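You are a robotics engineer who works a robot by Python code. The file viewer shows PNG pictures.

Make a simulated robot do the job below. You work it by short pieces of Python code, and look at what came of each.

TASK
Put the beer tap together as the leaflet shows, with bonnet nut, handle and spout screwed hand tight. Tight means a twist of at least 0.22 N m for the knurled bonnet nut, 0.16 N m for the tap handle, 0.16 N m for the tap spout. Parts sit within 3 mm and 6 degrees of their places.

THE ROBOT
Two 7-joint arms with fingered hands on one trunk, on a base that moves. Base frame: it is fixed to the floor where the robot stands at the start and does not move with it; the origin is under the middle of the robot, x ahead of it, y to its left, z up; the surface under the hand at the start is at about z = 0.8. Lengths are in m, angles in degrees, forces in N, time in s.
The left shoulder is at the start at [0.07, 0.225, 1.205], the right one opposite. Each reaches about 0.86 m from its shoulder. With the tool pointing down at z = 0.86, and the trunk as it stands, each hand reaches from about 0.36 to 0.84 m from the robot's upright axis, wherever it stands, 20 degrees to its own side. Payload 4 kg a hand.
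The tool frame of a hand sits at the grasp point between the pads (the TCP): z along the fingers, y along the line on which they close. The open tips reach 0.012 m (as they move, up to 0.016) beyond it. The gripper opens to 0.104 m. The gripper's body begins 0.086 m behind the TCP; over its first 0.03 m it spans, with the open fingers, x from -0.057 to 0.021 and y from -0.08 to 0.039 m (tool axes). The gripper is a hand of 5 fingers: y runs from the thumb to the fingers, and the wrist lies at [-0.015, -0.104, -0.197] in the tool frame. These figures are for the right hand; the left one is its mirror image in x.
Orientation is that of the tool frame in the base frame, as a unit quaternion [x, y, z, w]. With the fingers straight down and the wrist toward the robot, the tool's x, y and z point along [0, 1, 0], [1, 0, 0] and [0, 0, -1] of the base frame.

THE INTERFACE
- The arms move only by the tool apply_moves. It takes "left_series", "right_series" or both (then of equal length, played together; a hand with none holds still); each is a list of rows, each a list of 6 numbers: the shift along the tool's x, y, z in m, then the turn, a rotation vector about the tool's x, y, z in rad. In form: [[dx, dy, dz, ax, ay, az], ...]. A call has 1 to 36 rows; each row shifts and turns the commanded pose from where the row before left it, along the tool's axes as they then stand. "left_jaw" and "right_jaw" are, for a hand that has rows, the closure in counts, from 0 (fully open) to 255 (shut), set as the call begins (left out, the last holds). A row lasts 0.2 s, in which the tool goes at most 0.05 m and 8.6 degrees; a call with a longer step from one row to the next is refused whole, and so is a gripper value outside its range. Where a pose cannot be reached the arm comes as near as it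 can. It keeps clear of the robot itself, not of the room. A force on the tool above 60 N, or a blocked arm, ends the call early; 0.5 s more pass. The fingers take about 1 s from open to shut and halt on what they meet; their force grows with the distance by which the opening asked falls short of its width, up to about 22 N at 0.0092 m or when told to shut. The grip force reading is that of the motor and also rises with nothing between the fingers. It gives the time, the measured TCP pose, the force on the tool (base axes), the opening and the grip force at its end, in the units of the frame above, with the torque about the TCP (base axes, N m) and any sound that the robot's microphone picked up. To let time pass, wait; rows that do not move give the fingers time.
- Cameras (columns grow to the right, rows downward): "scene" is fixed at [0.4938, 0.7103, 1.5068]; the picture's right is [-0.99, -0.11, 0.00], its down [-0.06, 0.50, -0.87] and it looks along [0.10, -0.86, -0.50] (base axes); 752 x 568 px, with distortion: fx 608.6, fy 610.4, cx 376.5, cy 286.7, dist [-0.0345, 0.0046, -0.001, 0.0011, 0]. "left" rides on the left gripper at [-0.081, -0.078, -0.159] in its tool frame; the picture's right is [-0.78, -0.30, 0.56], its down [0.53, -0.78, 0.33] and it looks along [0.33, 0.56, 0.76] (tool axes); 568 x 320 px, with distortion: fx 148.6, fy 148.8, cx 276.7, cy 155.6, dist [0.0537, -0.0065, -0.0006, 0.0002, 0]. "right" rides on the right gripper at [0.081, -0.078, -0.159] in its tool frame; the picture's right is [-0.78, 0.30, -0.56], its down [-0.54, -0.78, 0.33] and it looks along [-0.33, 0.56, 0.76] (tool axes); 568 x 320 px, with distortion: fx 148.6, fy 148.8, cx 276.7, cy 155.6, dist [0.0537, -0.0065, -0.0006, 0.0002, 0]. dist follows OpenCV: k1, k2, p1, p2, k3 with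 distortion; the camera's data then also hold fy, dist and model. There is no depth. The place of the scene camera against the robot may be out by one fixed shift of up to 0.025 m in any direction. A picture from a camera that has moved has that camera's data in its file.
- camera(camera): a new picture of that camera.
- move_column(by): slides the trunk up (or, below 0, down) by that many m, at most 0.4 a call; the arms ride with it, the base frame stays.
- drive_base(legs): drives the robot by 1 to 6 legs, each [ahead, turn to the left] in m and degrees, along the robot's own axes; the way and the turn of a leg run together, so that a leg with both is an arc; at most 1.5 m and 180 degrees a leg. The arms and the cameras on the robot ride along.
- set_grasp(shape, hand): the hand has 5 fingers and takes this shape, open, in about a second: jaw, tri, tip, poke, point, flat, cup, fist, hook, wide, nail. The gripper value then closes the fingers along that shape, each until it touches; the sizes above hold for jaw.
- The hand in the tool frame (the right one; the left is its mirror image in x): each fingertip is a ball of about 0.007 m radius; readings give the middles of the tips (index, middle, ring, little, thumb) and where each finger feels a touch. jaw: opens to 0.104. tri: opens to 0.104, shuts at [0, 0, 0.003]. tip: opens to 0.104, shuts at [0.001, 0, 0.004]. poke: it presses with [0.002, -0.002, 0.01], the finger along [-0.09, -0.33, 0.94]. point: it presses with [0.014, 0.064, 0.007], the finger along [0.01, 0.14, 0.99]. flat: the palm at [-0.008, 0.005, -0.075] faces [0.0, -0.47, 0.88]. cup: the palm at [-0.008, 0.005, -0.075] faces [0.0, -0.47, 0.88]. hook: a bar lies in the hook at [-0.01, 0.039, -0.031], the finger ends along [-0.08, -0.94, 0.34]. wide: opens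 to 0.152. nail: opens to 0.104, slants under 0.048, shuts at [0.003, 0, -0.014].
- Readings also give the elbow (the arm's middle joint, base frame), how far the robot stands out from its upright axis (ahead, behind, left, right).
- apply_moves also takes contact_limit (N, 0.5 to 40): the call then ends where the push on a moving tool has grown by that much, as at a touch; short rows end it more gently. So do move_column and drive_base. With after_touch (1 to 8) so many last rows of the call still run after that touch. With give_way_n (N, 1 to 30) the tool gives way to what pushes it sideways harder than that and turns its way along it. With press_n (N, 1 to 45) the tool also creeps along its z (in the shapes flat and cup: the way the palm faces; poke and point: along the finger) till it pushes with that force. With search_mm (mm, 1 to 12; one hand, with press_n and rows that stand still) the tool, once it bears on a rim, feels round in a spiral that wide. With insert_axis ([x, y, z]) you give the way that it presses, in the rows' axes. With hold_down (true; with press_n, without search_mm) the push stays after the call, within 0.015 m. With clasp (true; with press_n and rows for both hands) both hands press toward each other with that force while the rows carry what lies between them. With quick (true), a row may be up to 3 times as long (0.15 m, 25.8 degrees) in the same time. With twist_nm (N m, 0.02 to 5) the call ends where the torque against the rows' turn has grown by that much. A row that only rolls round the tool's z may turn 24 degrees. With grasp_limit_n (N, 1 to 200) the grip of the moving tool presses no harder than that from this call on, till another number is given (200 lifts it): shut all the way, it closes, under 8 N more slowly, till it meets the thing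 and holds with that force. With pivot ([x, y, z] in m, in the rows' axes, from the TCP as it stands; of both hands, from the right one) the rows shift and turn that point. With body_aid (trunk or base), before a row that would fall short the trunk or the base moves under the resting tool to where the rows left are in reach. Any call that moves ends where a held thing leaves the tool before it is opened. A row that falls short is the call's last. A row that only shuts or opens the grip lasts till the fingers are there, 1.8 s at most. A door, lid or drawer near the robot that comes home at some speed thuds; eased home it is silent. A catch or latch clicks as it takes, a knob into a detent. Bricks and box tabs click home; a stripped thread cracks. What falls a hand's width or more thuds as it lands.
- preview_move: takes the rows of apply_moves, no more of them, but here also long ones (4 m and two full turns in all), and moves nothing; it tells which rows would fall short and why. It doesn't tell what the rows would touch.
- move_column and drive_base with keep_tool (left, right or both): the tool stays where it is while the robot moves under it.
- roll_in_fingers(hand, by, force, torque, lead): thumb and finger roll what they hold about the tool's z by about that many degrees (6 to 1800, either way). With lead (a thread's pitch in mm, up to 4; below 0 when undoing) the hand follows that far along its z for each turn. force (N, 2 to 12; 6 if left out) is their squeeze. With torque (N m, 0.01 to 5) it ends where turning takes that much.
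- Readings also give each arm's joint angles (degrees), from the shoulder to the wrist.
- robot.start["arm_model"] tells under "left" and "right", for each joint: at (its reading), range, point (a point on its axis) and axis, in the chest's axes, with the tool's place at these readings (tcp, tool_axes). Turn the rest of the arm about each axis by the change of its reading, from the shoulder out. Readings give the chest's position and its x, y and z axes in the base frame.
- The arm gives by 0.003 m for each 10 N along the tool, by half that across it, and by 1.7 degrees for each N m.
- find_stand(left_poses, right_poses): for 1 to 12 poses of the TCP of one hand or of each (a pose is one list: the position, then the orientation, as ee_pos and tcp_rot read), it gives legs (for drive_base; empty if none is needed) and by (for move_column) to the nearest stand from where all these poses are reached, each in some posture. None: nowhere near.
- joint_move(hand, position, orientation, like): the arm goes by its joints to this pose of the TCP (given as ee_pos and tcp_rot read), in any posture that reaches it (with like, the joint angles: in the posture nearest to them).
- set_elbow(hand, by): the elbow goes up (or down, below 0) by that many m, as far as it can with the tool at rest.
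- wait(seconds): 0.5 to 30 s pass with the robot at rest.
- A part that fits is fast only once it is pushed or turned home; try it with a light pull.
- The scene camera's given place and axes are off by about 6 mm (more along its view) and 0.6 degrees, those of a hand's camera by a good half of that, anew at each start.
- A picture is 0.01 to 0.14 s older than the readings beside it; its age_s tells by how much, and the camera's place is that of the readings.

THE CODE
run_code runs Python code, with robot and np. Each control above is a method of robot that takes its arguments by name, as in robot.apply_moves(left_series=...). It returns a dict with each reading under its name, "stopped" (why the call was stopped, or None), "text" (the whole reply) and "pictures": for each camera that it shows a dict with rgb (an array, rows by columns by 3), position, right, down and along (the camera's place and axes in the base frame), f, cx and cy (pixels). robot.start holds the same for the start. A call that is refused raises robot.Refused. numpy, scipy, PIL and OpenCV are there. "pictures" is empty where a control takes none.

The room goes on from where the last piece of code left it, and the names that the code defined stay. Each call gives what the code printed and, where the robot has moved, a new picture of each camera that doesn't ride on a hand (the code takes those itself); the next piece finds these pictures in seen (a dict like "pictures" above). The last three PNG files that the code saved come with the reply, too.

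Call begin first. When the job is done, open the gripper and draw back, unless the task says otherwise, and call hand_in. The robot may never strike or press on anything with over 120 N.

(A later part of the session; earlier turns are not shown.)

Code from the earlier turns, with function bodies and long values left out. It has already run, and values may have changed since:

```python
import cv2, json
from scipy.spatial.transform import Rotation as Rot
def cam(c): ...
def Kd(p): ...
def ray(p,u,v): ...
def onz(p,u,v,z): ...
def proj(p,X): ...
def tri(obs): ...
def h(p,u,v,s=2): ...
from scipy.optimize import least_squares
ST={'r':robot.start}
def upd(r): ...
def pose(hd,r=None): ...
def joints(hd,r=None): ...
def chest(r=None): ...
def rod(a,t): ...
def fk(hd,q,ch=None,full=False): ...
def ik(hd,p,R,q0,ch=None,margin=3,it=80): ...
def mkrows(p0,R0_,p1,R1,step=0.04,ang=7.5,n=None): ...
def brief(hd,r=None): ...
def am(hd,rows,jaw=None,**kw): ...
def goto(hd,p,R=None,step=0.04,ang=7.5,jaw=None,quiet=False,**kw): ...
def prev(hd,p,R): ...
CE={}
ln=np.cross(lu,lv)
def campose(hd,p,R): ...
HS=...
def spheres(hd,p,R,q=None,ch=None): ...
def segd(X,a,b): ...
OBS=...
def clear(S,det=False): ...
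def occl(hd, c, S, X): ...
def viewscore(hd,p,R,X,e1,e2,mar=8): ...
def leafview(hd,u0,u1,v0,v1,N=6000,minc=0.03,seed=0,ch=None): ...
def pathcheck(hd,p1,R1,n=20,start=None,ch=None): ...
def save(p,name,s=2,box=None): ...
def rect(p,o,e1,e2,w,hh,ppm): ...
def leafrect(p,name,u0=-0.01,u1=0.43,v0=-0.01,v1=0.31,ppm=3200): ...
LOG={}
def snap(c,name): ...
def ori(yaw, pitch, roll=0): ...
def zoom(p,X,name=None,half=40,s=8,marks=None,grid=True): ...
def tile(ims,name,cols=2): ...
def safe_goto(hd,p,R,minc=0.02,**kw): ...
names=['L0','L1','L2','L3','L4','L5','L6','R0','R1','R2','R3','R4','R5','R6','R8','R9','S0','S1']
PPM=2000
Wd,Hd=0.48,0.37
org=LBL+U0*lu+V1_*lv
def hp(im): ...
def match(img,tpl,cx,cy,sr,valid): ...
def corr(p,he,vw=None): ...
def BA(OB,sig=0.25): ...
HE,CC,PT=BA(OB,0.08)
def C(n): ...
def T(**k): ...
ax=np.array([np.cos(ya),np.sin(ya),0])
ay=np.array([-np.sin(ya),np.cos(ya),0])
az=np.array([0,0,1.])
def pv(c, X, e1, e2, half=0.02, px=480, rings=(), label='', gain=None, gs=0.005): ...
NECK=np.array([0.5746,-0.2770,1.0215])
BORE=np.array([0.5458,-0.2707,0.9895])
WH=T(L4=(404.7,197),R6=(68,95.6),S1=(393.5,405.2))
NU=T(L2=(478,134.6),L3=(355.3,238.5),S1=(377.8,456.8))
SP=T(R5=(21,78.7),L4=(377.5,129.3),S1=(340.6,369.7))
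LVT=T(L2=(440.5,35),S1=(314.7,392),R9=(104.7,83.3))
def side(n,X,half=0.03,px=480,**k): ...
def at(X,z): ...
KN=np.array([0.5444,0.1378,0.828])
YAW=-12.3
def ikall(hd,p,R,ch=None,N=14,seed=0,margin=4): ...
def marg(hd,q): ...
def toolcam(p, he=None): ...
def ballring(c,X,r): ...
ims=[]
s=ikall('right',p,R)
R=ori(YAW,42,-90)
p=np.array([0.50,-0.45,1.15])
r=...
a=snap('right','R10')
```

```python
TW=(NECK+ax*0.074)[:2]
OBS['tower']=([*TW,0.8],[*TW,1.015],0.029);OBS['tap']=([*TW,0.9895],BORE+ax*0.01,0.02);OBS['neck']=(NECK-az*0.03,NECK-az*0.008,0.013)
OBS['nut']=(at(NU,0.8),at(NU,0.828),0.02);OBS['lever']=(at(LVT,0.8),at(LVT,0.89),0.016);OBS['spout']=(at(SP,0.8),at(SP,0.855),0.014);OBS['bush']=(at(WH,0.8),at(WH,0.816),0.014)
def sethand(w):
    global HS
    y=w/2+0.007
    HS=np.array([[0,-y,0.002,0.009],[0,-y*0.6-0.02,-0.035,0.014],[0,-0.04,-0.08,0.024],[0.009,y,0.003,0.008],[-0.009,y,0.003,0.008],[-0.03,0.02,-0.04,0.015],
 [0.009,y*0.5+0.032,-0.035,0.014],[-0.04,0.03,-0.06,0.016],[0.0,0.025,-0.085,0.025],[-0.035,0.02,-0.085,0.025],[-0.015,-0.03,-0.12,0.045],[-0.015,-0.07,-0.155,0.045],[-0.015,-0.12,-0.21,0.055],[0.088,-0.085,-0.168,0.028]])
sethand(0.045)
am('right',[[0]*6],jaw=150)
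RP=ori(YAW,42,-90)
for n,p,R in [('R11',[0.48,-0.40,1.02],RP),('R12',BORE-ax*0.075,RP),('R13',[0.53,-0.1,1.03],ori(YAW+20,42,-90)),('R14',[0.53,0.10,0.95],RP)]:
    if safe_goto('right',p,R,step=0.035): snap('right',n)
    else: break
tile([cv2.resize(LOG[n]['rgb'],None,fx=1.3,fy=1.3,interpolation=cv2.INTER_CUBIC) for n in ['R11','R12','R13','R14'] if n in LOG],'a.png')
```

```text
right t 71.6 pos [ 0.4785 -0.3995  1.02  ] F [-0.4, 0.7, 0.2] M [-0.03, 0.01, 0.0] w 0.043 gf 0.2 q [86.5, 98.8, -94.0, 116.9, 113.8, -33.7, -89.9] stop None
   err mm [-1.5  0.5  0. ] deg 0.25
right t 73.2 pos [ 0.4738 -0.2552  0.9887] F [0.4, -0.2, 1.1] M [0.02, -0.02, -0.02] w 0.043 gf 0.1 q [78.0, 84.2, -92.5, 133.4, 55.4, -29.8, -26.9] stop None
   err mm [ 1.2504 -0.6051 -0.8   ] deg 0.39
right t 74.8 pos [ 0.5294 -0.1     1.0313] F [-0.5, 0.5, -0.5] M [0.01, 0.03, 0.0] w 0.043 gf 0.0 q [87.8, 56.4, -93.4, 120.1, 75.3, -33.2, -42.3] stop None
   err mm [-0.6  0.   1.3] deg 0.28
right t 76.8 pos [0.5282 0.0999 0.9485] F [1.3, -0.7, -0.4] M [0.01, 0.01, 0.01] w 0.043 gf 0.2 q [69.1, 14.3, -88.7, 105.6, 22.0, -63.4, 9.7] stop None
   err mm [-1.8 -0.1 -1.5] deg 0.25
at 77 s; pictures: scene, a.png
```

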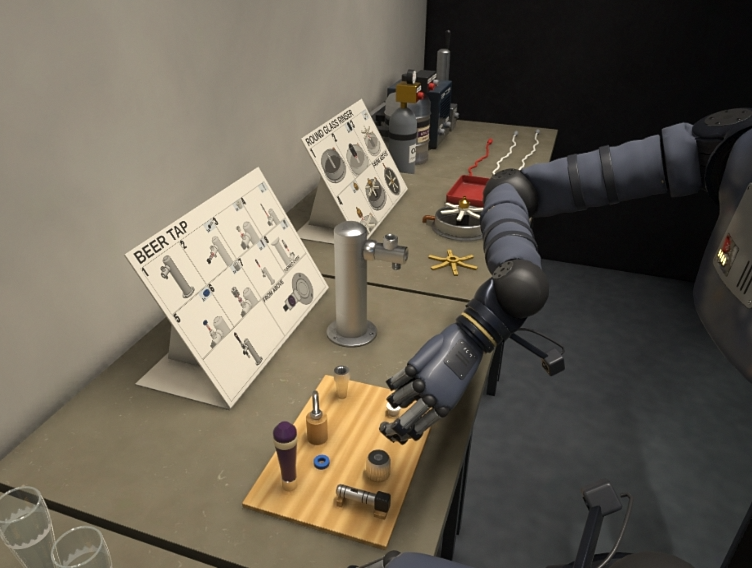

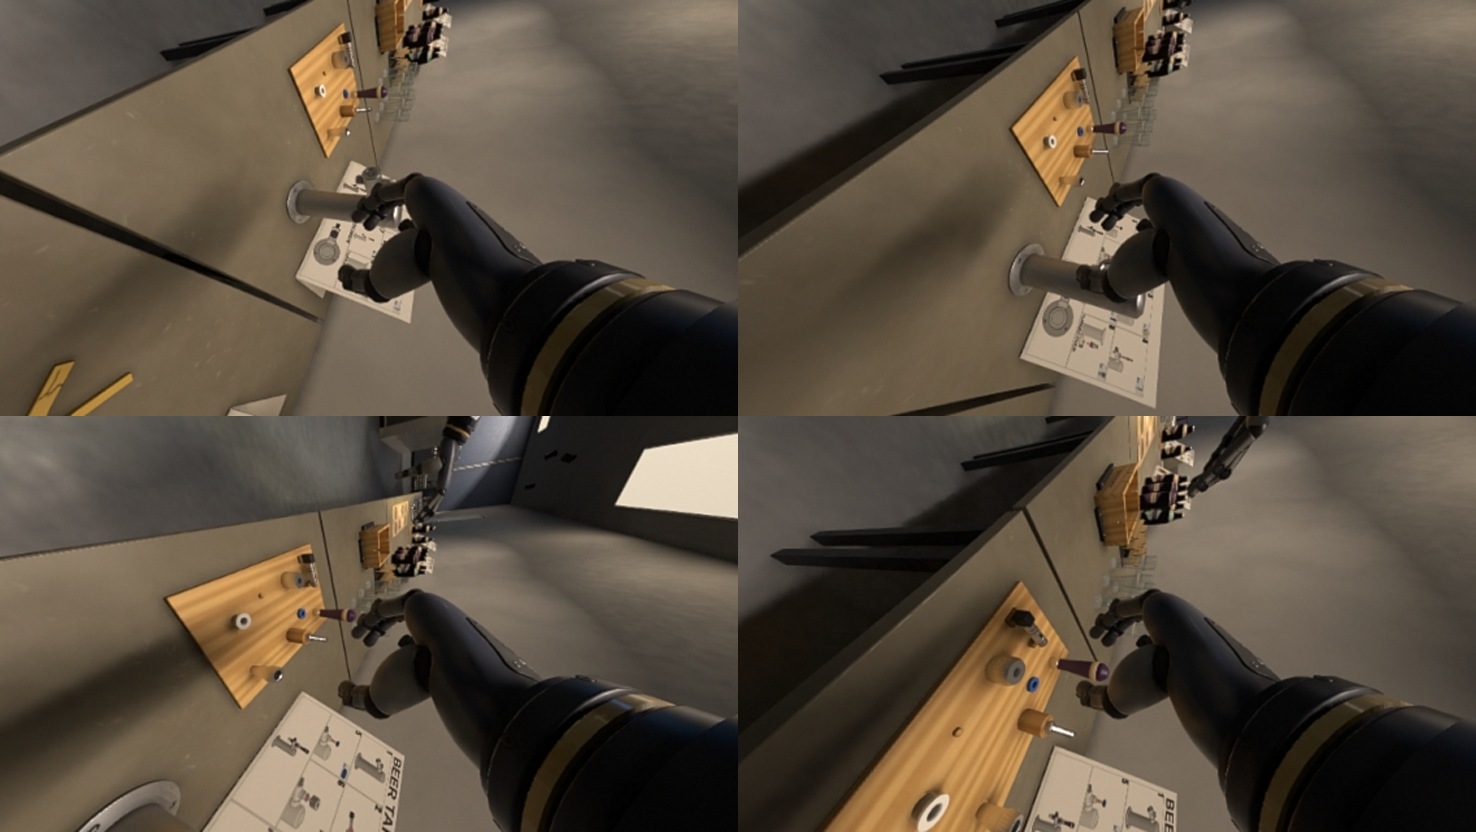

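```python
# refit the leaflet plane and a clean reference texture
FP=np.array([v for k,v in PT.items() if k[0]=='f']);cen=FP.mean(0);nn=np.linalg.svd(FP-cen)[2][2];nn*=np.sign(nn@ln);print('plane sd mm',((FP-cen)@nn).std()*1e3,nn)
lu2=np.cross(az,nn);lu2/=np.linalg.norm(lu2);lv2=np.cross(nn,lu2);print('yaw',np.degrees(np.arctan2(lu2[0],-lu2[1])))
org2=org-nn*((org-cen)@nn)
def leafobs(n,c=None,sr=24,thr=0.9):
    c=c or C(n);RIn=rect(c,org2,lu2,-lv2,Wd,Hd,PPM);g=hp(RIn);valid=RIn.sum(2)>20;out=[]
    for k,(x,y) in enumerate(fp2):
        m=match(g,ref2[y-26:y+27,x-26:x+27],x,y,sr,valid)
        if m and m[2]>thr:
            u=proj(c,org2+m[0]/PPM*lu2-m[1]/PPM*lv2)[0];out.append((n,'f%d'%k,u[0],u[1]))
    return out
ref2=hp(rect(C('S1'),org2,lu2,-lv2,Wd,Hd,PPM))
mask=np.zeros(ref2.shape,np.uint8);mask[110:670,65:870]=1
fp2=cv2.goodFeaturesToTrack(cv2.GaussianBlur(ref2,(0,0),3),64,0.03,38,mask=mask,blockSize=15)[:,0].astype(int)
names+=['R10','R11','R12','R13','R14']
OB=[]
for n in names: o=leafobs(n);OB+=o;print(n,len(o),end='; ')
# flat round tops as further features
def discobs(n,key,X,ri,ro,c=None,thr=0.75):
    c=c or C(n);ppm=5000;half=ro+0.008
    im=rect(c,X-half*ax+half*ay,ax,-ay,2*half,2*half,ppm).astype(np.float32)
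    if (im.sum(2)<10).any(): return []
    g=(im[...,2]-0.5*im[...,0]) if key!='nut' else (im[...,2]-im[...,0])
    k=int((ro+0.002)*ppm);yy,xx=np.mgrid[-k:k+1,-k:k+1];rr=np.hypot(xx,yy)/ppm
    t=cv2.GaussianBlur(((rr<ro)&(rr>(ri if key!='nut' else -1))).astype(np.float32),(0,0),4);m0=int(half*ppm)
    m=match(g,t,m0,m0,28,np.ones(g.shape,bool))
    if m and m[2]>thr:
        u=proj(c,X+(m[0]/ppm-half)*ax-(m[1]/ppm-half)*ay)[0];return [(n,key,u[0],u[1],0.2)]
    return []
for n in names:
    if (WH-C(n)['position'])@C(n)['along']>0.05: OB+=discobs(n,'white',WH,0.0057,0.012)
print([o[0] for o in OB if o[1]=='white'])
HE,CC,PT=BA(OB,0.08);print(PT['white'])
NECK_=T(R5=(153,105.3),L5=(477,94.5),R8=(78.5,266.5),R9=(208.5,190.5),R6=(228.5,101.7),S1=(390,236.8))
BORE_=T(R5=(119.3,137.5),R6=(201.8,120),L6=(420.5,101),L5=(517,138.5))
KT=T(L1=(422.6,249),L2=(405.2,180.7),L3=(321.7,260),S1=(382.2,495.6))
for n in ['R5','R9','R11','R12','R13','R14']:
    a=LOG[n];t,R=pose('right',a['rd']);print(n,(a['position']-R@CE['right'][0]-t)*1e3,(CC[n]['position']-corr(a,HE['right'])['position'])*1e3)
```

```text
plane sd mm 0.09597636880148178 [-0.8445  0.1902  0.5007]
yaw -12.689900192694473
L0 42; L1 8; L2 2; L3 23; L4 31; L5 52; L6 35; R0 49; R1 37; R2 31; R3 25; R4 40; R5 44; R6 39; R8 55; R9 52; S0 53; S1 64; R10 39; R11 13; R12 25; R13 24; R14 11; ['L0', 'L3', 'L4', 'L5', 'R0', 'R6', 'R9', 'S0', 'S1', 'R11', 'R12', 'R13']
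he
 [[ 2.8189 -0.798  -1.7152 -0.2458 -0.0619 -0.1213]
 [ 0.7455 -4.5124 -1.9353  0.1277  0.145   0.4975]
 [-0.9523  5.7123 23.093  -0.3248  0.3807 -0.5828]] 
sd
 [[0.5643 0.6319 0.6537 0.0633 0.0502 0.0577]
 [0.4798 0.3337 0.5724 0.0427 0.0356 0.0504]
 [1.0402 1.043  1.0391 0.0419 0.0495 0.0476]]
{'L0': 0.06, 'L1': 0.03, 'L2': 0.02, 'L3': 0.04, 'L4': 0.05, 'L5': 0.05, 'L6': 0.06, 'R0': 0.07, 'R1': 0.04, 'R10': 0.07, 'R11': 0.08, 'R12': 0.06, 'R13': 0.04, 'R14': 0.04, 'R2': 0.04, 'R3': 0.04, 'R4': 0.04, 'R5': 0.04, 'R6': 0.04, 'R8': 0.03, 'R9': 0.06, 'S0': 0.03, 'S1': 0.03}
view sd [0.5272 0.4466 0.3378 0.039  0.0515 0.0533]
[ 0.5446 -0.0589  0.827 ]
[ 0.5741 -0.276   1.0218] res mm [0.4 0.6 0.5 0.6 0.4 1.3]
[ 0.5462 -0.2704  0.99  ] res mm [0.2 0.6 0.5 0.3]
[0.5436 0.1384 0.8409] res mm [0.6 0.3 0.5 0.6]
R5 [ 0.0392  0.8057 -1.3123] [-0.5023 -0.9382  0.3341]
R9 [-0.5212 -1.4189 -0.9534] [0.3131 0.8125 0.1859]
R11 [-0.8998  0.2901 -0.6518] [ 0.5273 -0.25    0.1628]
R12 [-1.1832 -0.2419  0.3151] [ 1.3401 -0.1884 -0.236 ]
R13 [-0.0153 -0.4095  0.0655] [-0.5597 -0.0221 -0.1364]
R14 [ 1.7606 -0.9381  0.9709] [-0.4255  0.1539 -0.6205]
at 77 s; pictures: none, as the robot has not moved
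```

```python
YAW=-12.6;ya=np.radians(YAW);ax=np.array([np.cos(ya),np.sin(ya),0]);ay=np.array([-np.sin(ya),np.cos(ya),0]);TB=np.stack([ax,ay,az],1)
NECK=np.array([0.5743,-0.2765,1.022]);BORE=np.array([0.5455,-0.2702,0.990]);KN=np.array([0.5436,0.1384,0.829])
def camtcp(a):
    hd=a['cam'];W=Rot.from_matrix(np.stack([a['right'],a['down'],a['along']],1)).as_matrix();R=W@CE[hd][1].T;return a['position']-R@CE[hd][0],R
def est(hd,n=2):
    P=[];Q=[]
    for i in range(n):
        if i: upd(robot.wait(seconds=0.5))
        p,R=camtcp(snap(hd,'tmp'));p2,R2=pose(hd);P.append(0.65*p+0.35*p2);Q+= [R,R2]
    return np.mean(P,0),Rot.from_matrix(Q).mean().as_matrix()
def rel(hd,d,rv=None,step=0.02,ang=6,jaw=None,tail=0,**kw):
    # shift d and turn rv, both in base axes
    p0,R0_=pose(hd);R1=R0_ if rv is None else Rot.from_rotvec(rv).as_matrix()@R0_
    rows=mkrows(p0,R0_,p0+np.array(d,float),R1,step,ang)+[[0.]*6]*tail
    for i in range(0,len(rows),36):
        r=am(hd,rows[i:i+36],jaw,**kw)
        if r['stopped']: break
    return r
def fine(hd,p,R,n=3,it=2,tol=0.0005):
    for k in range(it+1):
        p0,R0_=est(hd,n);d=p-p0;rv=Rot.from_matrix(R@R0_.T).as_rotvec()
        if k==it or (np.linalg.norm(d)<tol and np.linalg.norm(rv)<0.004): break
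        rel(hd,d,rv)
    print('fine: left over (table axes) mm',(TB.T@d*1e3).round(2),'deg',np.degrees(TB.T@rv).round(2));return p0,R0_
def jawfor(w): return int(round(255*(1-w/0.102)))
RP=ori(YAW,42,-90)
G1=KN-ax*0.001+az*0.001-RP@np.array([0,0,0.0035])
am('right',[[0]*6],jaw=jawfor(0.038));sethand(0.038)
print(clear(spheres('right',G1,RP),True))
safe_goto('right',G1+az*0.035,RP,minc=0.008,step=0.02)
fine('right',G1+az*0.035,RP)
def box(c,e,hs):
    out=[]
    for i in range(3):
        j,k=(i+1)%3,(i+2)%3
        for s1 in(-1,1):
            for s2 in(-1,1):
                for t in np.linspace(-1,1,9): out.append(c+e[:,i]*hs[i]*t+e[:,j]*hs[j]*s1+e[:,k]*hs[k]*s2)
    return np.array(out)
def ring(c,n,r,N=36):
    n=n/np.linalg.norm(n);e1=np.cross(n,[0,0,1.]) if abs(n[2])<0.9 else np.cross(n,[1.,0,0]);e1/=np.linalg.norm(e1);e2=np.cross(n,e1)
    t=np.linspace(0,2*np.pi,N,endpoint=False)[:,None];return c+r*(np.cos(t)*e1+np.sin(t)*e2)
def tips(hd,pr=None):
    p,R=pr or pose(hd);return np.array(ST['r'][hd+'_fingertips'])@R.T+p
snap('right','a');snap('scene','b')
mk=lambda c:[box(KN,TB,[.01,.008,.012]),ring(KN+ax*0.066,ax,0.008)]+[ballring(c,x,0.007) for x in tips('right')[[0,1,4]]]
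tile([zoom(C(n),KN+az*0.015,half=45,s=8,marks=mk(C(n))) for n in 'ab'],'a.png')
```

```text
{'leaf': np.float64(0.31739670836711265), 'table': np.float64(0.004349396955508851), 'tower': np.float64(0.3458866969786798), 'tap': np.float64(0.28911548541312415), 'handle': np.float64(0.11035665329808758), 'leaf2': np.float64(0.7557055655470841), 'glass1': np.float64(0.27199518564855324), 'glass2': np.float64(0.3340685103276231), 'neck': np.float64(0.308749999344587), 'nut': np.float64(0.0189317902697769), 'lever': np.float64(0.1347605577672744), 'spout': np.float64(0.2055272872994592), 'bush': np.float64(0.1500391421084516)}
right t 79.3 pos [0.5412 0.1383 0.8674] F [0.2, -0.7, 0.4] M [0.02, -0.04, 0.0] w 0.0365 gf 0.1 q [62.2, 6.5, -93.0, 90.5, 13.6, -55.5, 12.0] stop None
   err mm [ 0.8615 -0.829  -0.201 ] deg 0.42
fine: left over (table axes) mm [ 0.64 -0.23  0.27] deg [ 0.01 -0.08 -0.28]
at 84 s; pictures: scene, a.png
```

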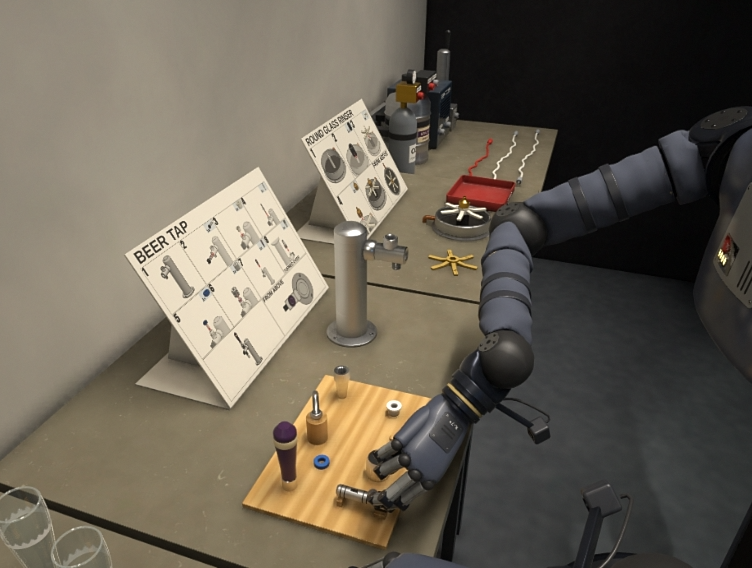

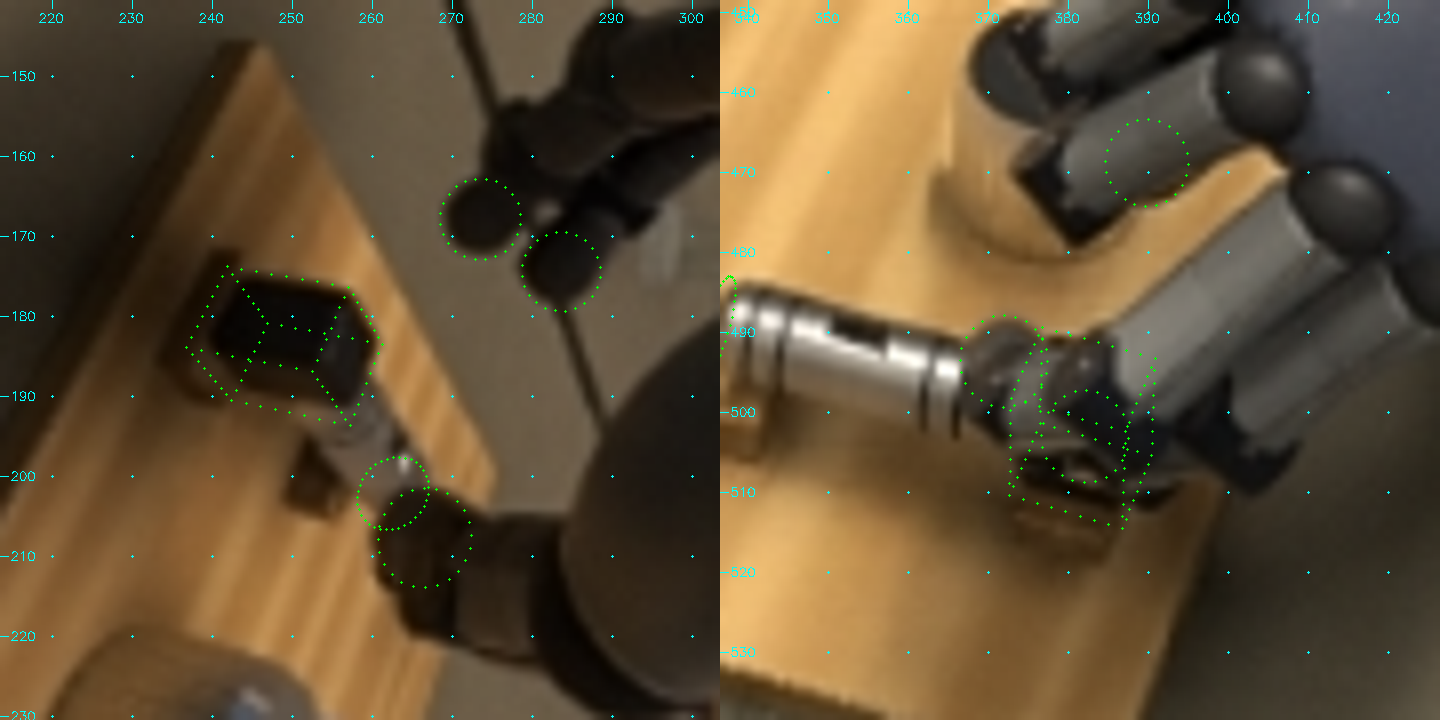

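```python
r=rel('right',-az*0.0345,step=0.005,contact_limit=4);brief('right')
pg,Rg=est('right',3);print((TB.T@(pg-G1)*1e3).round(2))
if not r['stopped']:
    r=am('right',[[0]*6]*4,jaw=jawfor(0.022));
    r=am('right',[[0]*6]*5,jaw=255,grasp_limit_n=20);brief('right');print(r['text'])
snap('right','a');snap('scene','b')
tile([zoom(C(n),KN+az*0.005,half=45,s=8,marks=mk(C(n))) for n in 'ab'],'a.png')
print((tips('right',(pg,Rg))-KN)@TB*1e3)
```

```text
right t 85.6 pos [0.5393 0.1394 0.8333] F [-0.3, 0.0, -0.3] M [0.01, 0.0, 0.02] w 0.0365 gf 0.0 q [58.4, 5.8, -93.9, 86.6, 9.3, -51.9, 13.1] stop None
[-0.33  0.14  0.98]
right t 90.1 pos [0.5405 0.1384 0.8331] F [0.4, 1.1, 0.5] M [0.02, 0.02, -0.04] w 0.0112 gf 13.8 q [58.4, 6.0, -93.9, 86.6, 9.3, -51.8, 13.1] stop None
clock: 90.1
left_ee_pos: [0.5209, 0.4203, 1.0007]
left_tcp_rot: [0.748, 0.627, 0.141, 0.166]
left_contact_force: [0.7, -0.3, 0.2]
left_mean force: [-0.19, 0.19, -0.21]
left_moment: [0.01, 0.0, 0.02]
left_grip_width: 0.1038
left_grip_force: 0.0
left_shape: jaw
left_fingertips: [[-0.0071, 0.0583, 0.0032], [0.0113, 0.0586, 0.0034], [0.0282, 0.06, -0.0005], [0.0431, 0.057, -0.0194], [0.0, -0.0589, 0.002]]
left_joint angles: [52.7, 95.2, -70.6, 115.6, 40.4, -15.1, 48.9]
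left_elbow: [0.0636, 0.555, 1.2286]
right_ee_pos: [0.5405, 0.1384, 0.8331]
right_tcp_rot: [0.1, 0.929, -0.039, 0.355]
right_contact_force: [0.4, 1.1, 0.5]
right_mean force: [0.35, 1.06, 0.35]
right_moment: [0.02, 0.02, -0.04]
right_grip_width: 0.0112
right_grip_force: 13.8
right_shape: tri
right_fingertips: [[0.0082, 0.0132, 0.0039], [-0.0094, 0.0141, 0.0041], [-0.0257, -0.0065, -0.0656], [-0.0369, -0.0064, -0.0697], [-0.0001, -0.0126, 0.0023]]
right_touch: [[0.0094, 0.0108, 0.006], [-0.0091, 0.0086, 0.0037], -, -, [0.0001, -0.0083, 0.0032]]
right_joint angles: [58.4, 6.0, -93.9, 86.6, 9.3, -51.8, 13.1]
right_elbow: [0.3502, -0.2377, 1.0445]
right joints allow a turn about the tool's z of: [70.0, -90.0]
trunk travel left (down, up): [-0.714, 0.226]
robot x, y, heading: [0.0016, -0.001, 0.1]
stands out: [0.588, 0.27, 0.619, 0.308]
chest position: [0.0017, 0.0, 1.2195]
chest axes: [[1.0, 0.0, -0.0002], [0.0, 1.0, -0.0003], [0.0002, 0.0003, 1.0]]
[[ -7.2316  13.3242  -3.7918]
 [  5.9928  14.2894   7.8183]
 [-28.3398  -6.5016  70.565 ]
 [-22.746   -6.3753  81.0985]
 [ -1.9925 -12.4508   2.9381]]
at 90 s; pictures: scene, a.png
```

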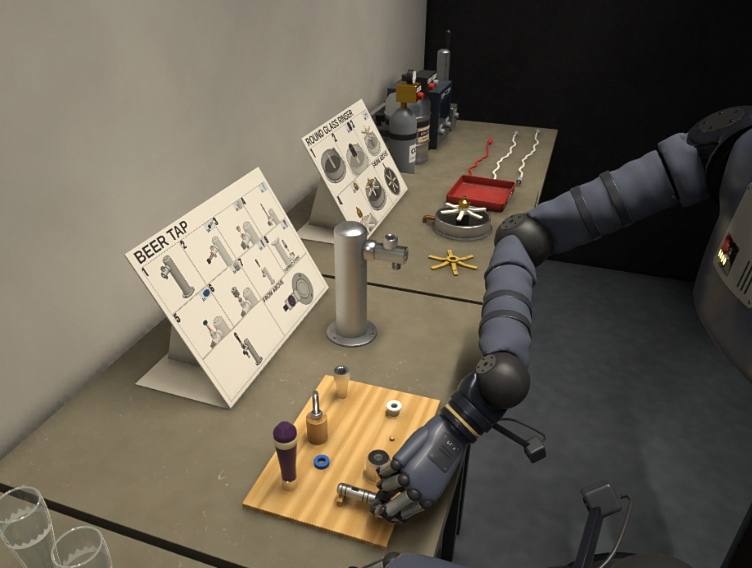

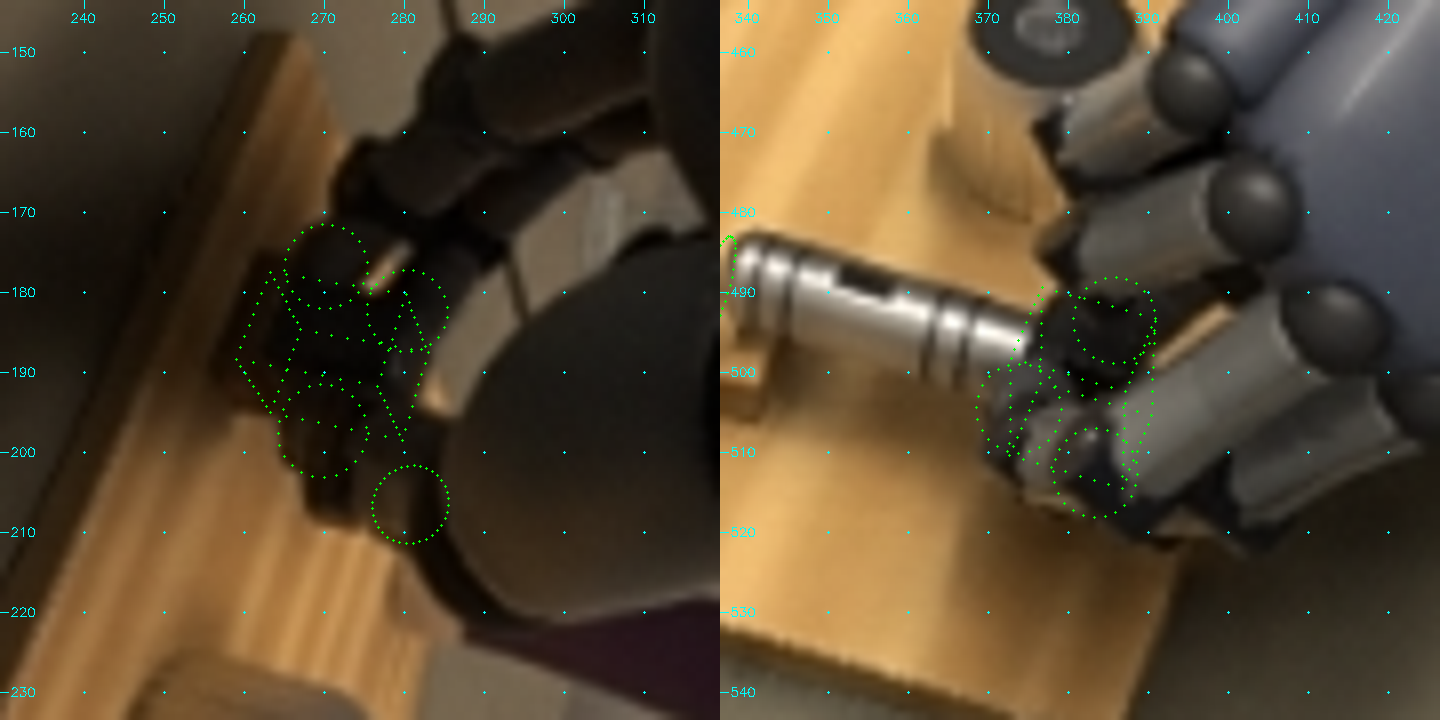

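```python
r=rel('right',az*0.01,step=0.0025);brief('right');print(r['right_touch'])
r=rel('right',az*0.035,step=0.007,tail=3);brief('right');print(r['right_touch'],r['right_fingertips'],r['right_mean force'])
KNt=Rg.T@(KN-pg);AXt=Rg.T@TB   # piston in the tool frame
p,R=est('right',3)
def pist(p,R):
    k=p+R@KNt;A=R@AXt
    return [box(k,A,[.01,.008,.011])]+[ring(k+A[:,0]*s,A[:,0],0.008,24) for s in (0.021,0.066)]+[k+A[:,0]*0.04+A[:,2]*0.008]
snap('right','a');snap('scene','b')
tile([zoom(C(n),p+R@KNt+ax*0.02,half=45,s=8,marks=pist(p,R)) for n in 'ab'],'a.png')
```

```text
right t 91.6 pos [0.5401 0.1396 0.8437] F [-0.2, -0.2, -0.4] M [-0.01, 0.01, 0.02] w 0.0123 gf 19.9 q [59.3, 6.2, -93.4, 87.7, 10.5, -52.8, 12.5] stop None
[[0.0088, 0.008, 0.0044], [-0.009, 0.0079, 0.0037], None, None, [-0.0003, -0.008, 0.0024]]
right t 93.6 pos [0.5393 0.1395 0.8778] F [1.0, 0.6, -0.4] M [-0.01, 0.02, -0.02] w 0.0107 gf 19.8 q [63.1, 6.7, -92.5, 91.7, 14.7, -56.2, 11.8] stop None
[[0.0083, 0.0082, 0.004], [-0.0094, 0.0084, 0.0047], None, None, [-0.0002, -0.0079, 0.0028]] [[0.0092, 0.0123, 0.0038], [-0.0094, 0.0141, 0.0041], [-0.0245, -0.004, -0.065], [-0.0371, -0.0049, -0.0711], [0.0002, -0.0129, 0.0013]] [-0.02, -0.55, -0.77]
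at 95 s; pictures: scene, a.png
```

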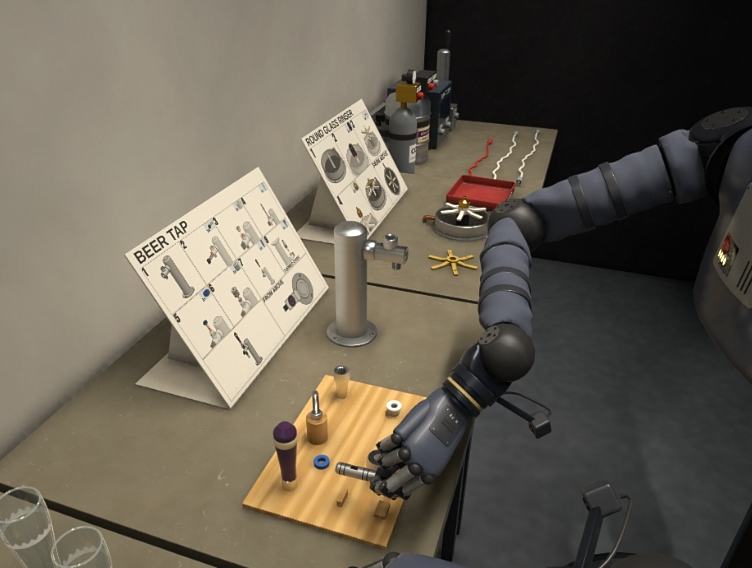

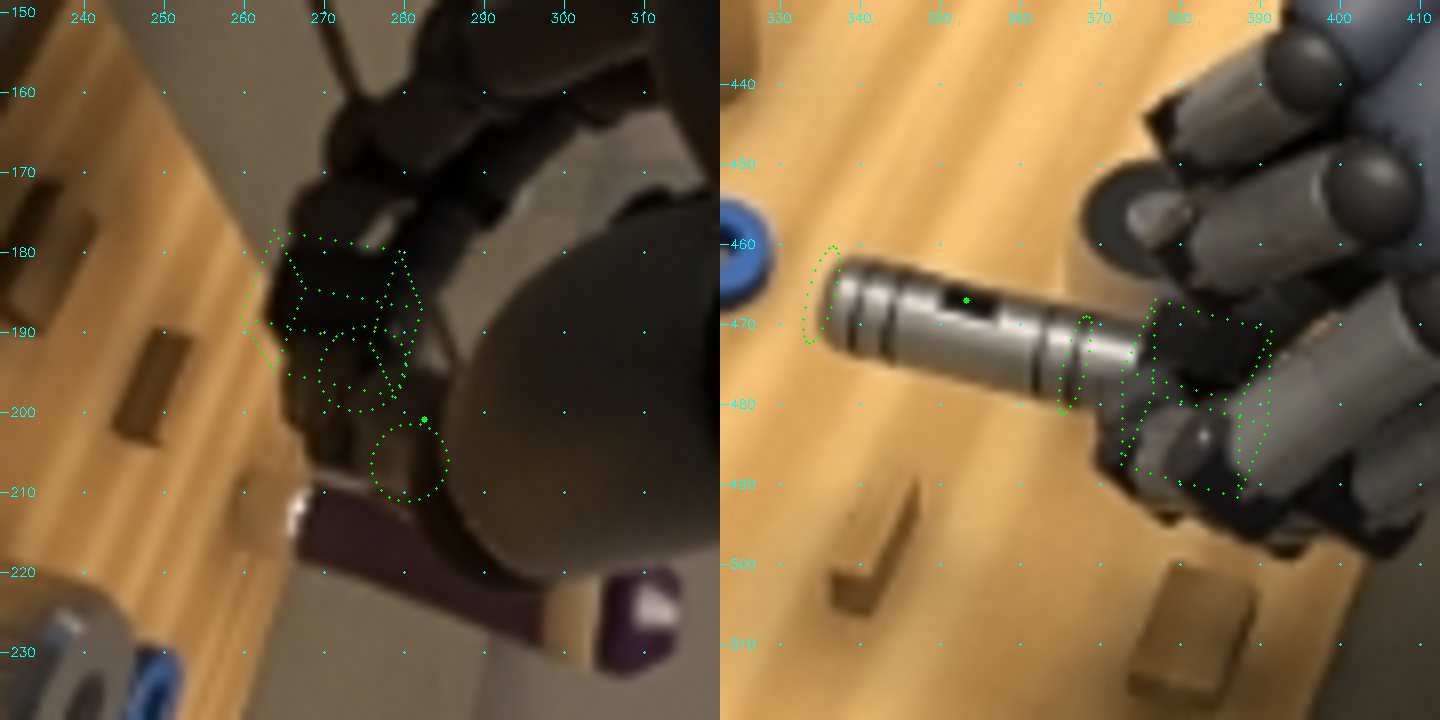

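```python
sethand(0.016)
def pist_target(s,KNt_=None,AXt_=None):
    # knob centre s before the bore's mouth
    R=TB@AXt.T; return BORE-ax*s-R@KNt,R
pp,Rp=pist_target(0.064+0.015)
safe_goto('right',[0.53,0.12,0.99],Rp,step=0.025)
safe_goto('right',[0.475,-0.12,0.995],Rp,step=0.03)
safe_goto('right',pp,Rp,step=0.02)
print(ST['r']['right_touch'])
def handgap(pl,Rl,ql=None,wl=0.104,wr=0.03):
    sethand(wl);A=spheres('left',pl,Rl,ql);sethand(wr);B=spheres('right',*pose('right'),joints('right'))
    return (np.linalg.norm(A[:,None,:3]-B[None,:,:3],axis=2)-A[:,None,3]-B[None,:,3]).min()
for yaw,pitch,cp in [(-35,40,[0.53,-0.14,1.02]),(-25,45,[0.53,-0.14,1.01]),(-45,30,[0.52,-0.13,1.05])]:
    Rl=ori(yaw,pitch);pl=np.array(cp)-Rl@CE['left'][0];q,e=ik('left',pl,Rl,[51,8,-78,96,-31,-67,80]);sethand(0.104)
    print(pl,e,q.round(),round(clear(spheres('left',pl,Rl,q)),3),round(handgap(pl,Rl,q),3),proj(campose('left',pl,Rl),[BORE,BORE-ax*0.06,NECK]).round().tolist())
```

```text
right t 96.1 pos [0.5289 0.1201 0.9906] F [-0.4, 0.1, -1.0] M [-0.03, 0.04, 0.0] w 0.0115 gf 19.9 q [73.1, 10.6, -85.9, 104.6, 27.4, -67.0, 8.3] stop None
   err mm [-1.1  0.1  0.6] deg 0.13
right t 98.4 pos [ 0.4737 -0.1215  0.995 ] F [0.2, 0.4, -0.5] M [-0.02, 0.01, -0.03] w 0.0104 gf 20.1 q [70.8, 58.5, -84.4, 136.5, 33.3, -52.6, 0.1] stop None
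   err mm [-1.3 -1.5  0. ] deg 0.14
right t 100.2 pos [ 0.4671 -0.2513  0.9955] F [0.2, -0.4, -1.4] M [0.01, -0.01, -0.01] w 0.0104 gf 20.0 q [71.6, 84.9, -86.1, 134.8, 55.0, -30.4, -26.6] stop None
   err mm [2.2466 0.7295 0.9145] deg 0.14
[[0.0092, 0.0077, 0.0044], [-0.0091, 0.0083, 0.0038], None, None, [0.0007, -0.0082, 0.0033]]
[ 0.7091 -0.1665  0.9483] 1.975877119031228e-06 [ 64.   2. -82.  59.  -9. -23.  77.] 0.059 0.053 [[599.0, -37.0], [18062433.0, -8399756.0], [452.0, -43.0]]
[ 0.7161 -0.1374  0.9527] 9.882292840105097e-06 [ 59.   3. -77.  64. -24. -34.  86.] 0.052 0.051 [[135.0, 238.0], [363.0, 112.0], [553.0, -133.0]]
[ 0.6813 -0.1767  0.9513] 1.1239792231098134e-05 [ 77.   3. -97.  61.  29. -18.  57.] 0.057 0.059 [[447.0, 53.0], [651.0, -3.0], [377.0, 32.0]]
at 100 s; pictures: scene
```

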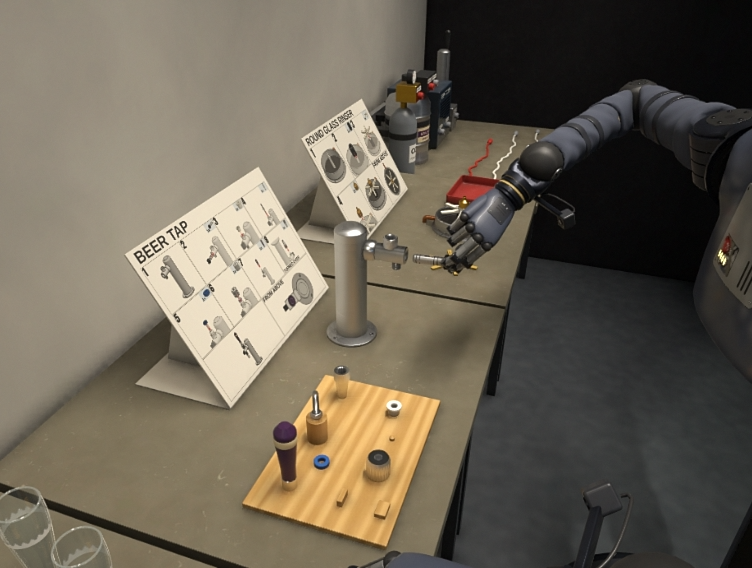

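```python
def hand_sph(hd,p,R,w,q=None):
    sethand(w);return spheres(hd,p,R,q)
def observer(hd,X,vd,cone=15,others=None,w=0.104,minc=0.03,gap=0.035,N=5000,seed=0,q0=None,mar=12,dist=(0.09,0.25)):
    rng=np.random.default_rng(seed);X=np.atleast_2d(X);c0=X.mean(0);vd=np.array(vd,float);vd/=np.linalg.norm(vd)
    e1=np.cross(vd,[0.3,0.1,0.9]);e1/=np.linalg.norm(e1);e2=np.cross(vd,e1)
    best=(0,None);q0=joints(hd) if q0 is None else q0;sethand(w)
    for i in range(N):
        if best[1] is None or i<N//2:
            R=ori(rng.uniform(-90,70),rng.uniform(0,100),rng.uniform(-70,70))
            d=vd+rng.normal(0,np.radians(cone)/2,3);cp=c0+d/np.linalg.norm(d)*rng.uniform(*dist)
        else:
            s=rng.choice([0.2,0.5,1]);R=Rot.from_rotvec(rng.normal(0,0.12*s,3)).as_matrix()@best[2];cp=best[1]+best[2]@CE[hd][0]+rng.normal(0,0.012*s,3)
        d=cp-c0
        if d@vd/np.linalg.norm(d)<np.cos(np.radians(cone)) or np.linalg.norm(d)<dist[0]: continue
        p=cp-R@CE[hd][0]
        sc,c=viewscore(hd,p,R,X,e1,e2,mar)
        if sc<=best[0]: continue
        S=spheres(hd,p,R)
        if clear(S)<minc or occl(hd,c,S,X)<0.002: continue
        q,e=ik(hd,p,R,q0 if best[1] is None else best[3],margin=8,it=30)
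        if e>1e-3: continue
        S=spheres(hd,p,R,q)
        if clear(S)<minc: continue
        if others is not None and (np.linalg.norm(S[:,None,:3]-others[None,:,:3],axis=2)-S[:,None,3]-others[None,:,3]).min()<gap: continue
        best=(sc,p,R,q)
    if best[1] is not None: print('res',round(best[0],2),'p',best[1],'z',best[2][:,2].round(2),'y',best[2][:,1].round(2),'cam',TB.T@(best[1]+best[2]@CE[hd][0]-c0),'q',best[3].round())
    else: print('none')
    return best
p,R=pose('right');OT=np.vstack([hand_sph('right',p+ax*s,R,0.03,joints('right')) for s in(0,0.035,0.07)])
X=[BORE+ax*0.02+az*0.015,BORE-ax*0.06,BORE-az*0.02]
qL=np.array([64,2,-82,80,-9,-50,77.])
VS=observer('left',X,ay,15,OT,q0=qL)
VT=observer('left',X,az+0.3*ay+0.2*ax,20,OT,q0=qL)
```

```text
res 1.66 p [ 0.581  -0.2651  1.1466] z [ 0.3  -0.94  0.16] y [-0.84 -0.18  0.51] cam [-0.001   0.1456  0.0242] q [ 75. -14. -90.  26.  21.  75.  -1.]
res 1.69 p [ 0.5675 -0.0981  1.003 ] z [-0.22  0.16 -0.96] y [ 0.92  0.37 -0.15] cam [0.0156 0.0458 0.1612] q [  89.  -13.  -89.   57.   60. -102.   84.]
at 100 s; pictures: none, as the robot has not moved
```

```python
OBS['keepout']=([0.60,-0.30,1.0],[0.60,-0.30,1.3],0.04)
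VS=observer('left',X,ay+0.15*az,15,OT,q0=qL,minc=0.035,gap=0.045,N=8000,seed=1)
VS2=observer('left',X,ay-0.3*ax,15,OT,q0=qL,minc=0.035,gap=0.045,N=8000,seed=2)
del OBS['keepout']
```

```text
res 1.3 p [ 0.6461 -0.1838  0.8962] z [ 0.03 -0.51 -0.86] y [ 0.67 -0.63  0.4 ] cam [-0.0397  0.161   0.0397] q [  85.   -4. -128.   50.   44.   11.   83.]
res 1.6 p [ 0.6341 -0.2042  1.0853] z [ 0.67 -0.73  0.16] y [-0.32 -0.09  0.94] cam [-0.062   0.1204 -0.0249] q [ 40. -15. -33.  47. -14.  52.  13.]
at 100 s; pictures: none, as the robot has not moved
```

```python
upd(robot.set_grasp(shape='fist',hand='left'));r=am('left',[[0]*6]*2,jaw=200);print(r['left_fingertips'])
def gapcheck(hd,p1,R1,w,others,n=12):
    p0,R0_=pose(hd);q=joints(hd);rv=Rot.from_matrix(R0_.T@R1).as_rotvec();m=9
    for t in np.linspace(0,1,n+1)[1:]:
        p=p0+(np.array(p1)-p0)*t;R=R0_@Rot.from_rotvec(rv*t).as_matrix();q,e=ik(hd,p,R,q,margin=1);S=hand_sph(hd,p,R,w,q)
        m=min(m,(np.linalg.norm(S[:,None,:3]-others[None,:,:3],axis=2)-S[:,None,3]-others[None,:,3]).min())
    return m
WID={'left':0.03,'right':0.03}
def sg(hd,p,R,minc=0.02,gap=0.03,**kw):
    o='left' if hd=='right' else 'right'
    g=gapcheck(hd,p,R,WID[hd],hand_sph(o,*pose(o),WID[o],joints(o)));sethand(WID[hd])
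    if g<gap: print('NOT MOVED: gap to other arm',g);return False
    return safe_goto(hd,p,R,minc,**kw)
ok=sg('left',[0.60,0.12,1.05],ori(-20,25)) and sg('left',VS[1]+np.array([0,0.07,0.11]),VS[2],step=0.03) and sg('left',VS[1]+np.array([0,0.0,0.06]),VS[2],step=0.02) and sg('left',VS[1],VS[2],step=0.015)
p,R=est('right',3)
snap('left','a');snap('scene','b')
tile([zoom(C(n),BORE-ax*0.02,half=hf,s=720//2//hf,marks=pist(p,R)+[ring(BORE,ax,0.0085),ring(BORE,ax,0.0155)]) for n,hf in [('a',90),('b',40)]],'a.png');save(LOG['a'],'b.png')
```

```text
[[-0.0056, -0.0051, -0.0585], [0.0099, -0.0066, -0.058], [0.025, -0.0098, -0.0627], [0.0369, -0.0091, -0.067], [-0.02, 0.018, -0.0179]]
left t 110.0 pos [0.5979 0.1179 1.051 ] F [-0.4, -0.5, -0.4] M [-0.01, 0.02, 0.02] w 0.0001 gf 0.1 q [66.7, 48.7, -67.6, 116.8, 31.9, -57.3, 54.1] stop None
   err mm [-2.1 -2.1  1. ] deg 0.41
left t 112.9 pos [ 0.6472 -0.1121  1.0061] F [-0.9, 0.5, 0.0] M [0.0, -0.04, 0.05] w 0.0001 gf 0.0 q [70.9, 15.4, -72.0, 71.6, 82.8, -33.8, 4.2] stop None
   err mm [ 1.0729  1.7438 -0.0799] deg 0.64
left t 114.4 pos [ 0.6465 -0.1831  0.9542] F [0.6, -0.9, -0.7] M [0.0, 0.01, 0.03] w 0.0001 gf 0.0 q [67.6, 3.5, -74.2, 59.0, 81.0, -28.2, 1.1] stop None
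   err mm [ 0.3729  0.7438 -1.9799] deg 0.11
left t 116.3 pos [ 0.6452 -0.1829  0.8991] F [0.4, 0.5, 0.1] M [0.03, 0.05, 0.0] w 0.0001 gf 0.1 q [62.4, 0.7, -73.5, 52.0, 87.3, -25.0, -11.0] stop None
   err mm [-0.9271  0.9438  2.9201] deg 0.38
at 117 s; pictures: scene, a.png, b.png
```

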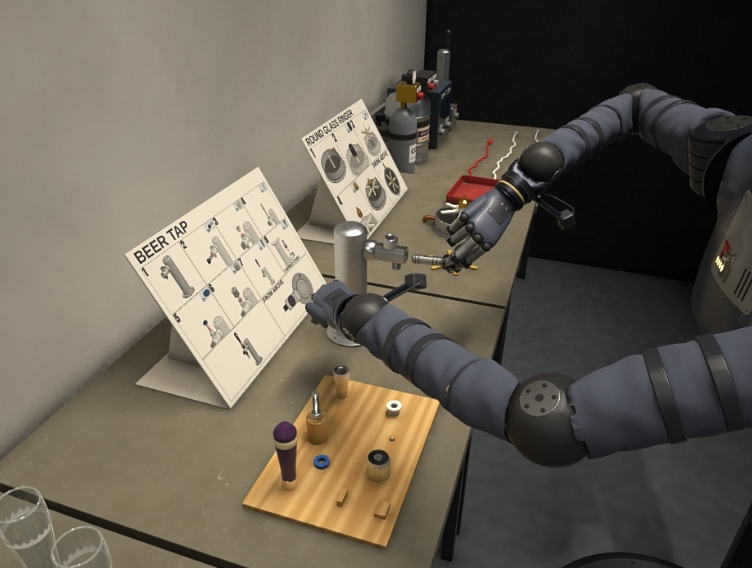

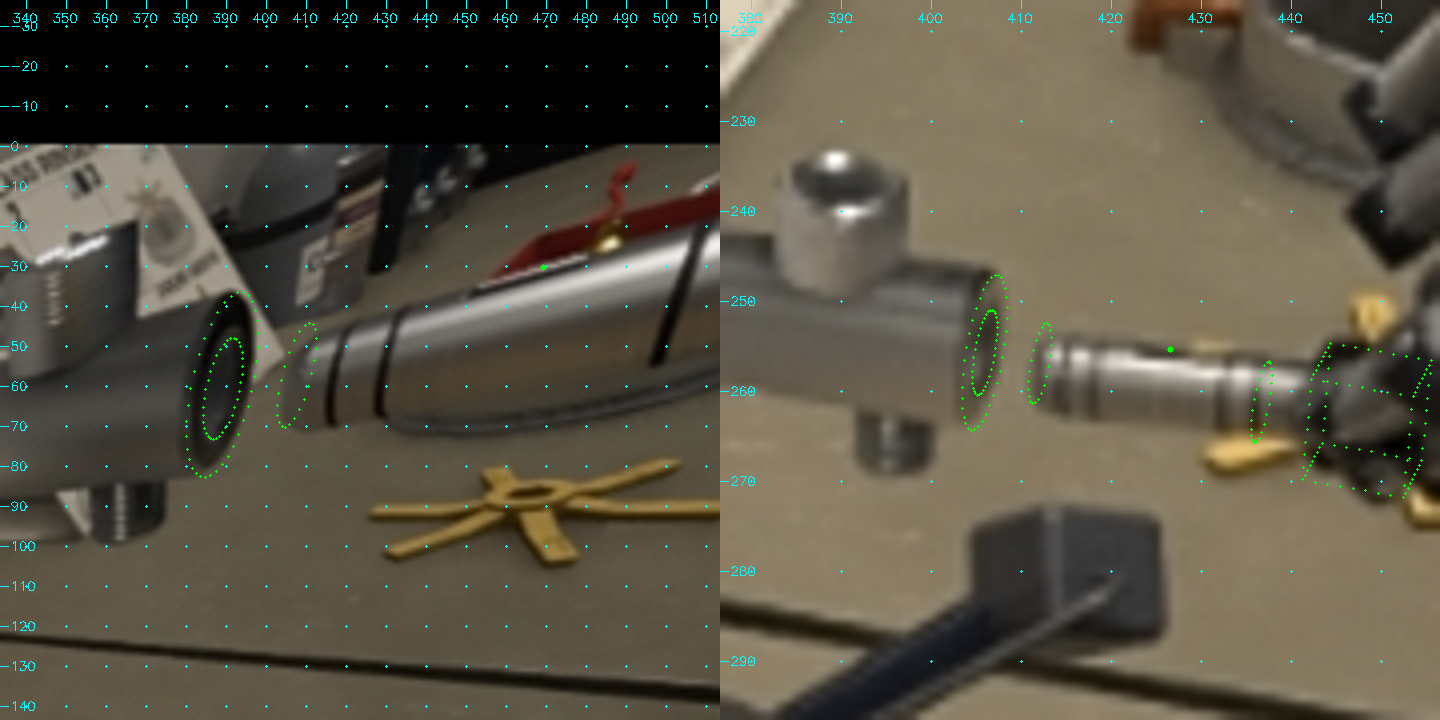

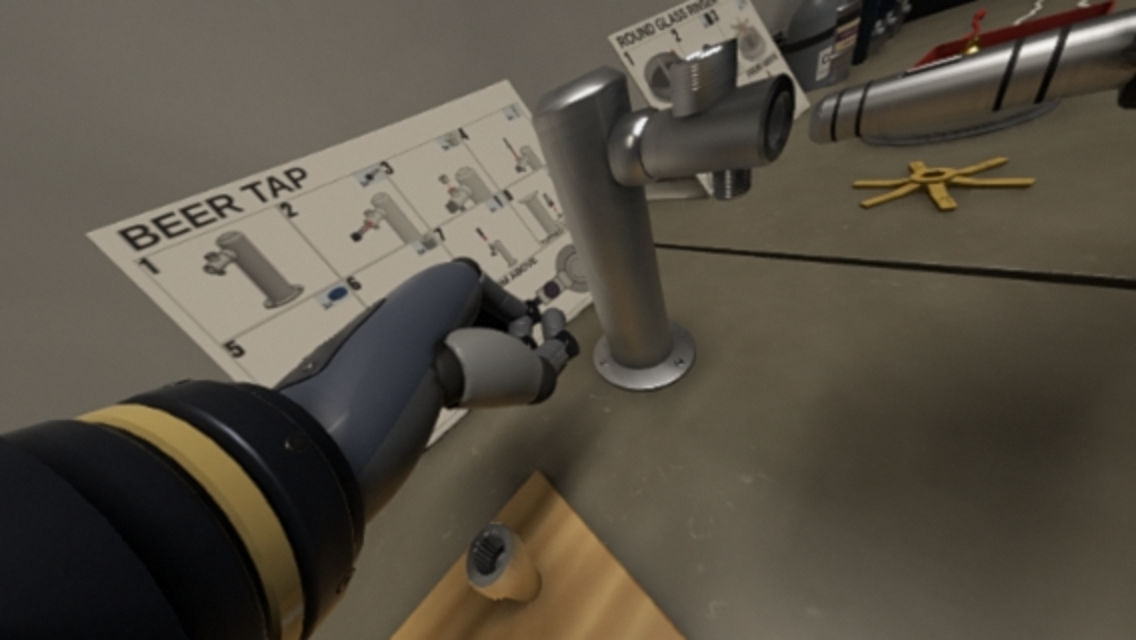

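```python
def loc(n):
    c0=corr(LOG[n],HE[LOG[n]['cam']])
    if LOG[n]['cam']=='scene': CC[n]=c0;return c0
    o=[x for x in leafobs(n,c0) if x[1] in PT]
    if len(o)<5: CC[n]=c0;print(n,'no leaflet');return c0
    X=np.array([PT[x[1]] for x in o]);U=np.array([x[2:4] for x in o])
    def res(v):
        e=(proj(corr(LOG[n],HE[LOG[n]['cam']],v),X)-U)/0.1;n_=np.linalg.norm(e,axis=1,keepdims=True)+1e-9
        return np.r_[(e*np.sqrt(4*np.log1p(n_**2/4))/n_).ravel(),v/np.array([.6,.6,.6,.08,.08,.08])]
    s=least_squares(res,np.zeros(6),diff_step=None);CC[n]=corr(LOG[n],HE[LOG[n]['cam']],s.x);return CC[n]
def shot(c,n): snap(c,n);return loc(n)
def pw(c,X,e1,e2,hw,hh,ppm=9000,lines=(),vl=(),label=''):
    a=rect(c,X-hw*e1+hh*e2,e1,-e2,2*hw+1e-9,2*hh+1e-9,ppm).astype(np.float32)
    lo,hi=np.percentile(a,1),np.percentile(a,98);a=np.ascontiguousarray(np.clip((a-lo)/(hi-lo+1e-6)*235+10,0,255).astype(np.uint8))
    for i in range(-int(hw/0.005+1e-6),int(hw/0.005+1e-6)+1):
        for j in range(-int(hh/0.005+1e-6),int(hh/0.005+1e-6)+1): cv2.circle(a,(int(round((hw+i*.005)*ppm)),int(round((hh+j*.005)*ppm))),3 if i==j==0 else 1,(0,255,255),-1)
    for l in lines:
        for x in range(0,a.shape[1],12): cv2.line(a,(x,int(round((hh-l)*ppm))),(x+2,int(round((hh-l)*ppm))),(255,0,0),1)
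    for l in vl:
        for y in range(0,a.shape[0],12): cv2.line(a,(int(round((hw+l)*ppm)),y),(int(round((hw+l)*ppm)),y+2),(255,0,0),1)
    cv2.putText(a,label,(4,16),0,0.55,(255,255,0),1);return a
def axview(c,X,a_,hw,hh,**k):
    # plane through the axis a_ at X, facing the camera
    d=c['position']-X;d-=a_*(d@a_);d/=np.linalg.norm(d);e2=np.cross(d,a_)
    if e2[2]<-0.1: e2=-e2
    print('up in this view (table axes)',(TB.T@e2).round(2));return pw(c,X,a_,e2,hw,hh,**k)
a=loc('a');b=loc('b')
tile([axview(c,BORE-ax*0.015,ax,0.07,0.035,ppm=10000,lines=(-.0155,-.008,.008,.0155)) for c in (a,b)],'a.png',1)
print((TB.T@(p+R@KNt-BORE)*1e3).round(1))
```

```text
up in this view (table axes) [ 0.   -0.26  0.97]
up in this view (table axes) [-0.   -0.47  0.88]
[-77.4   0.3  -0.6]
at 117 s; pictures: a.png
```

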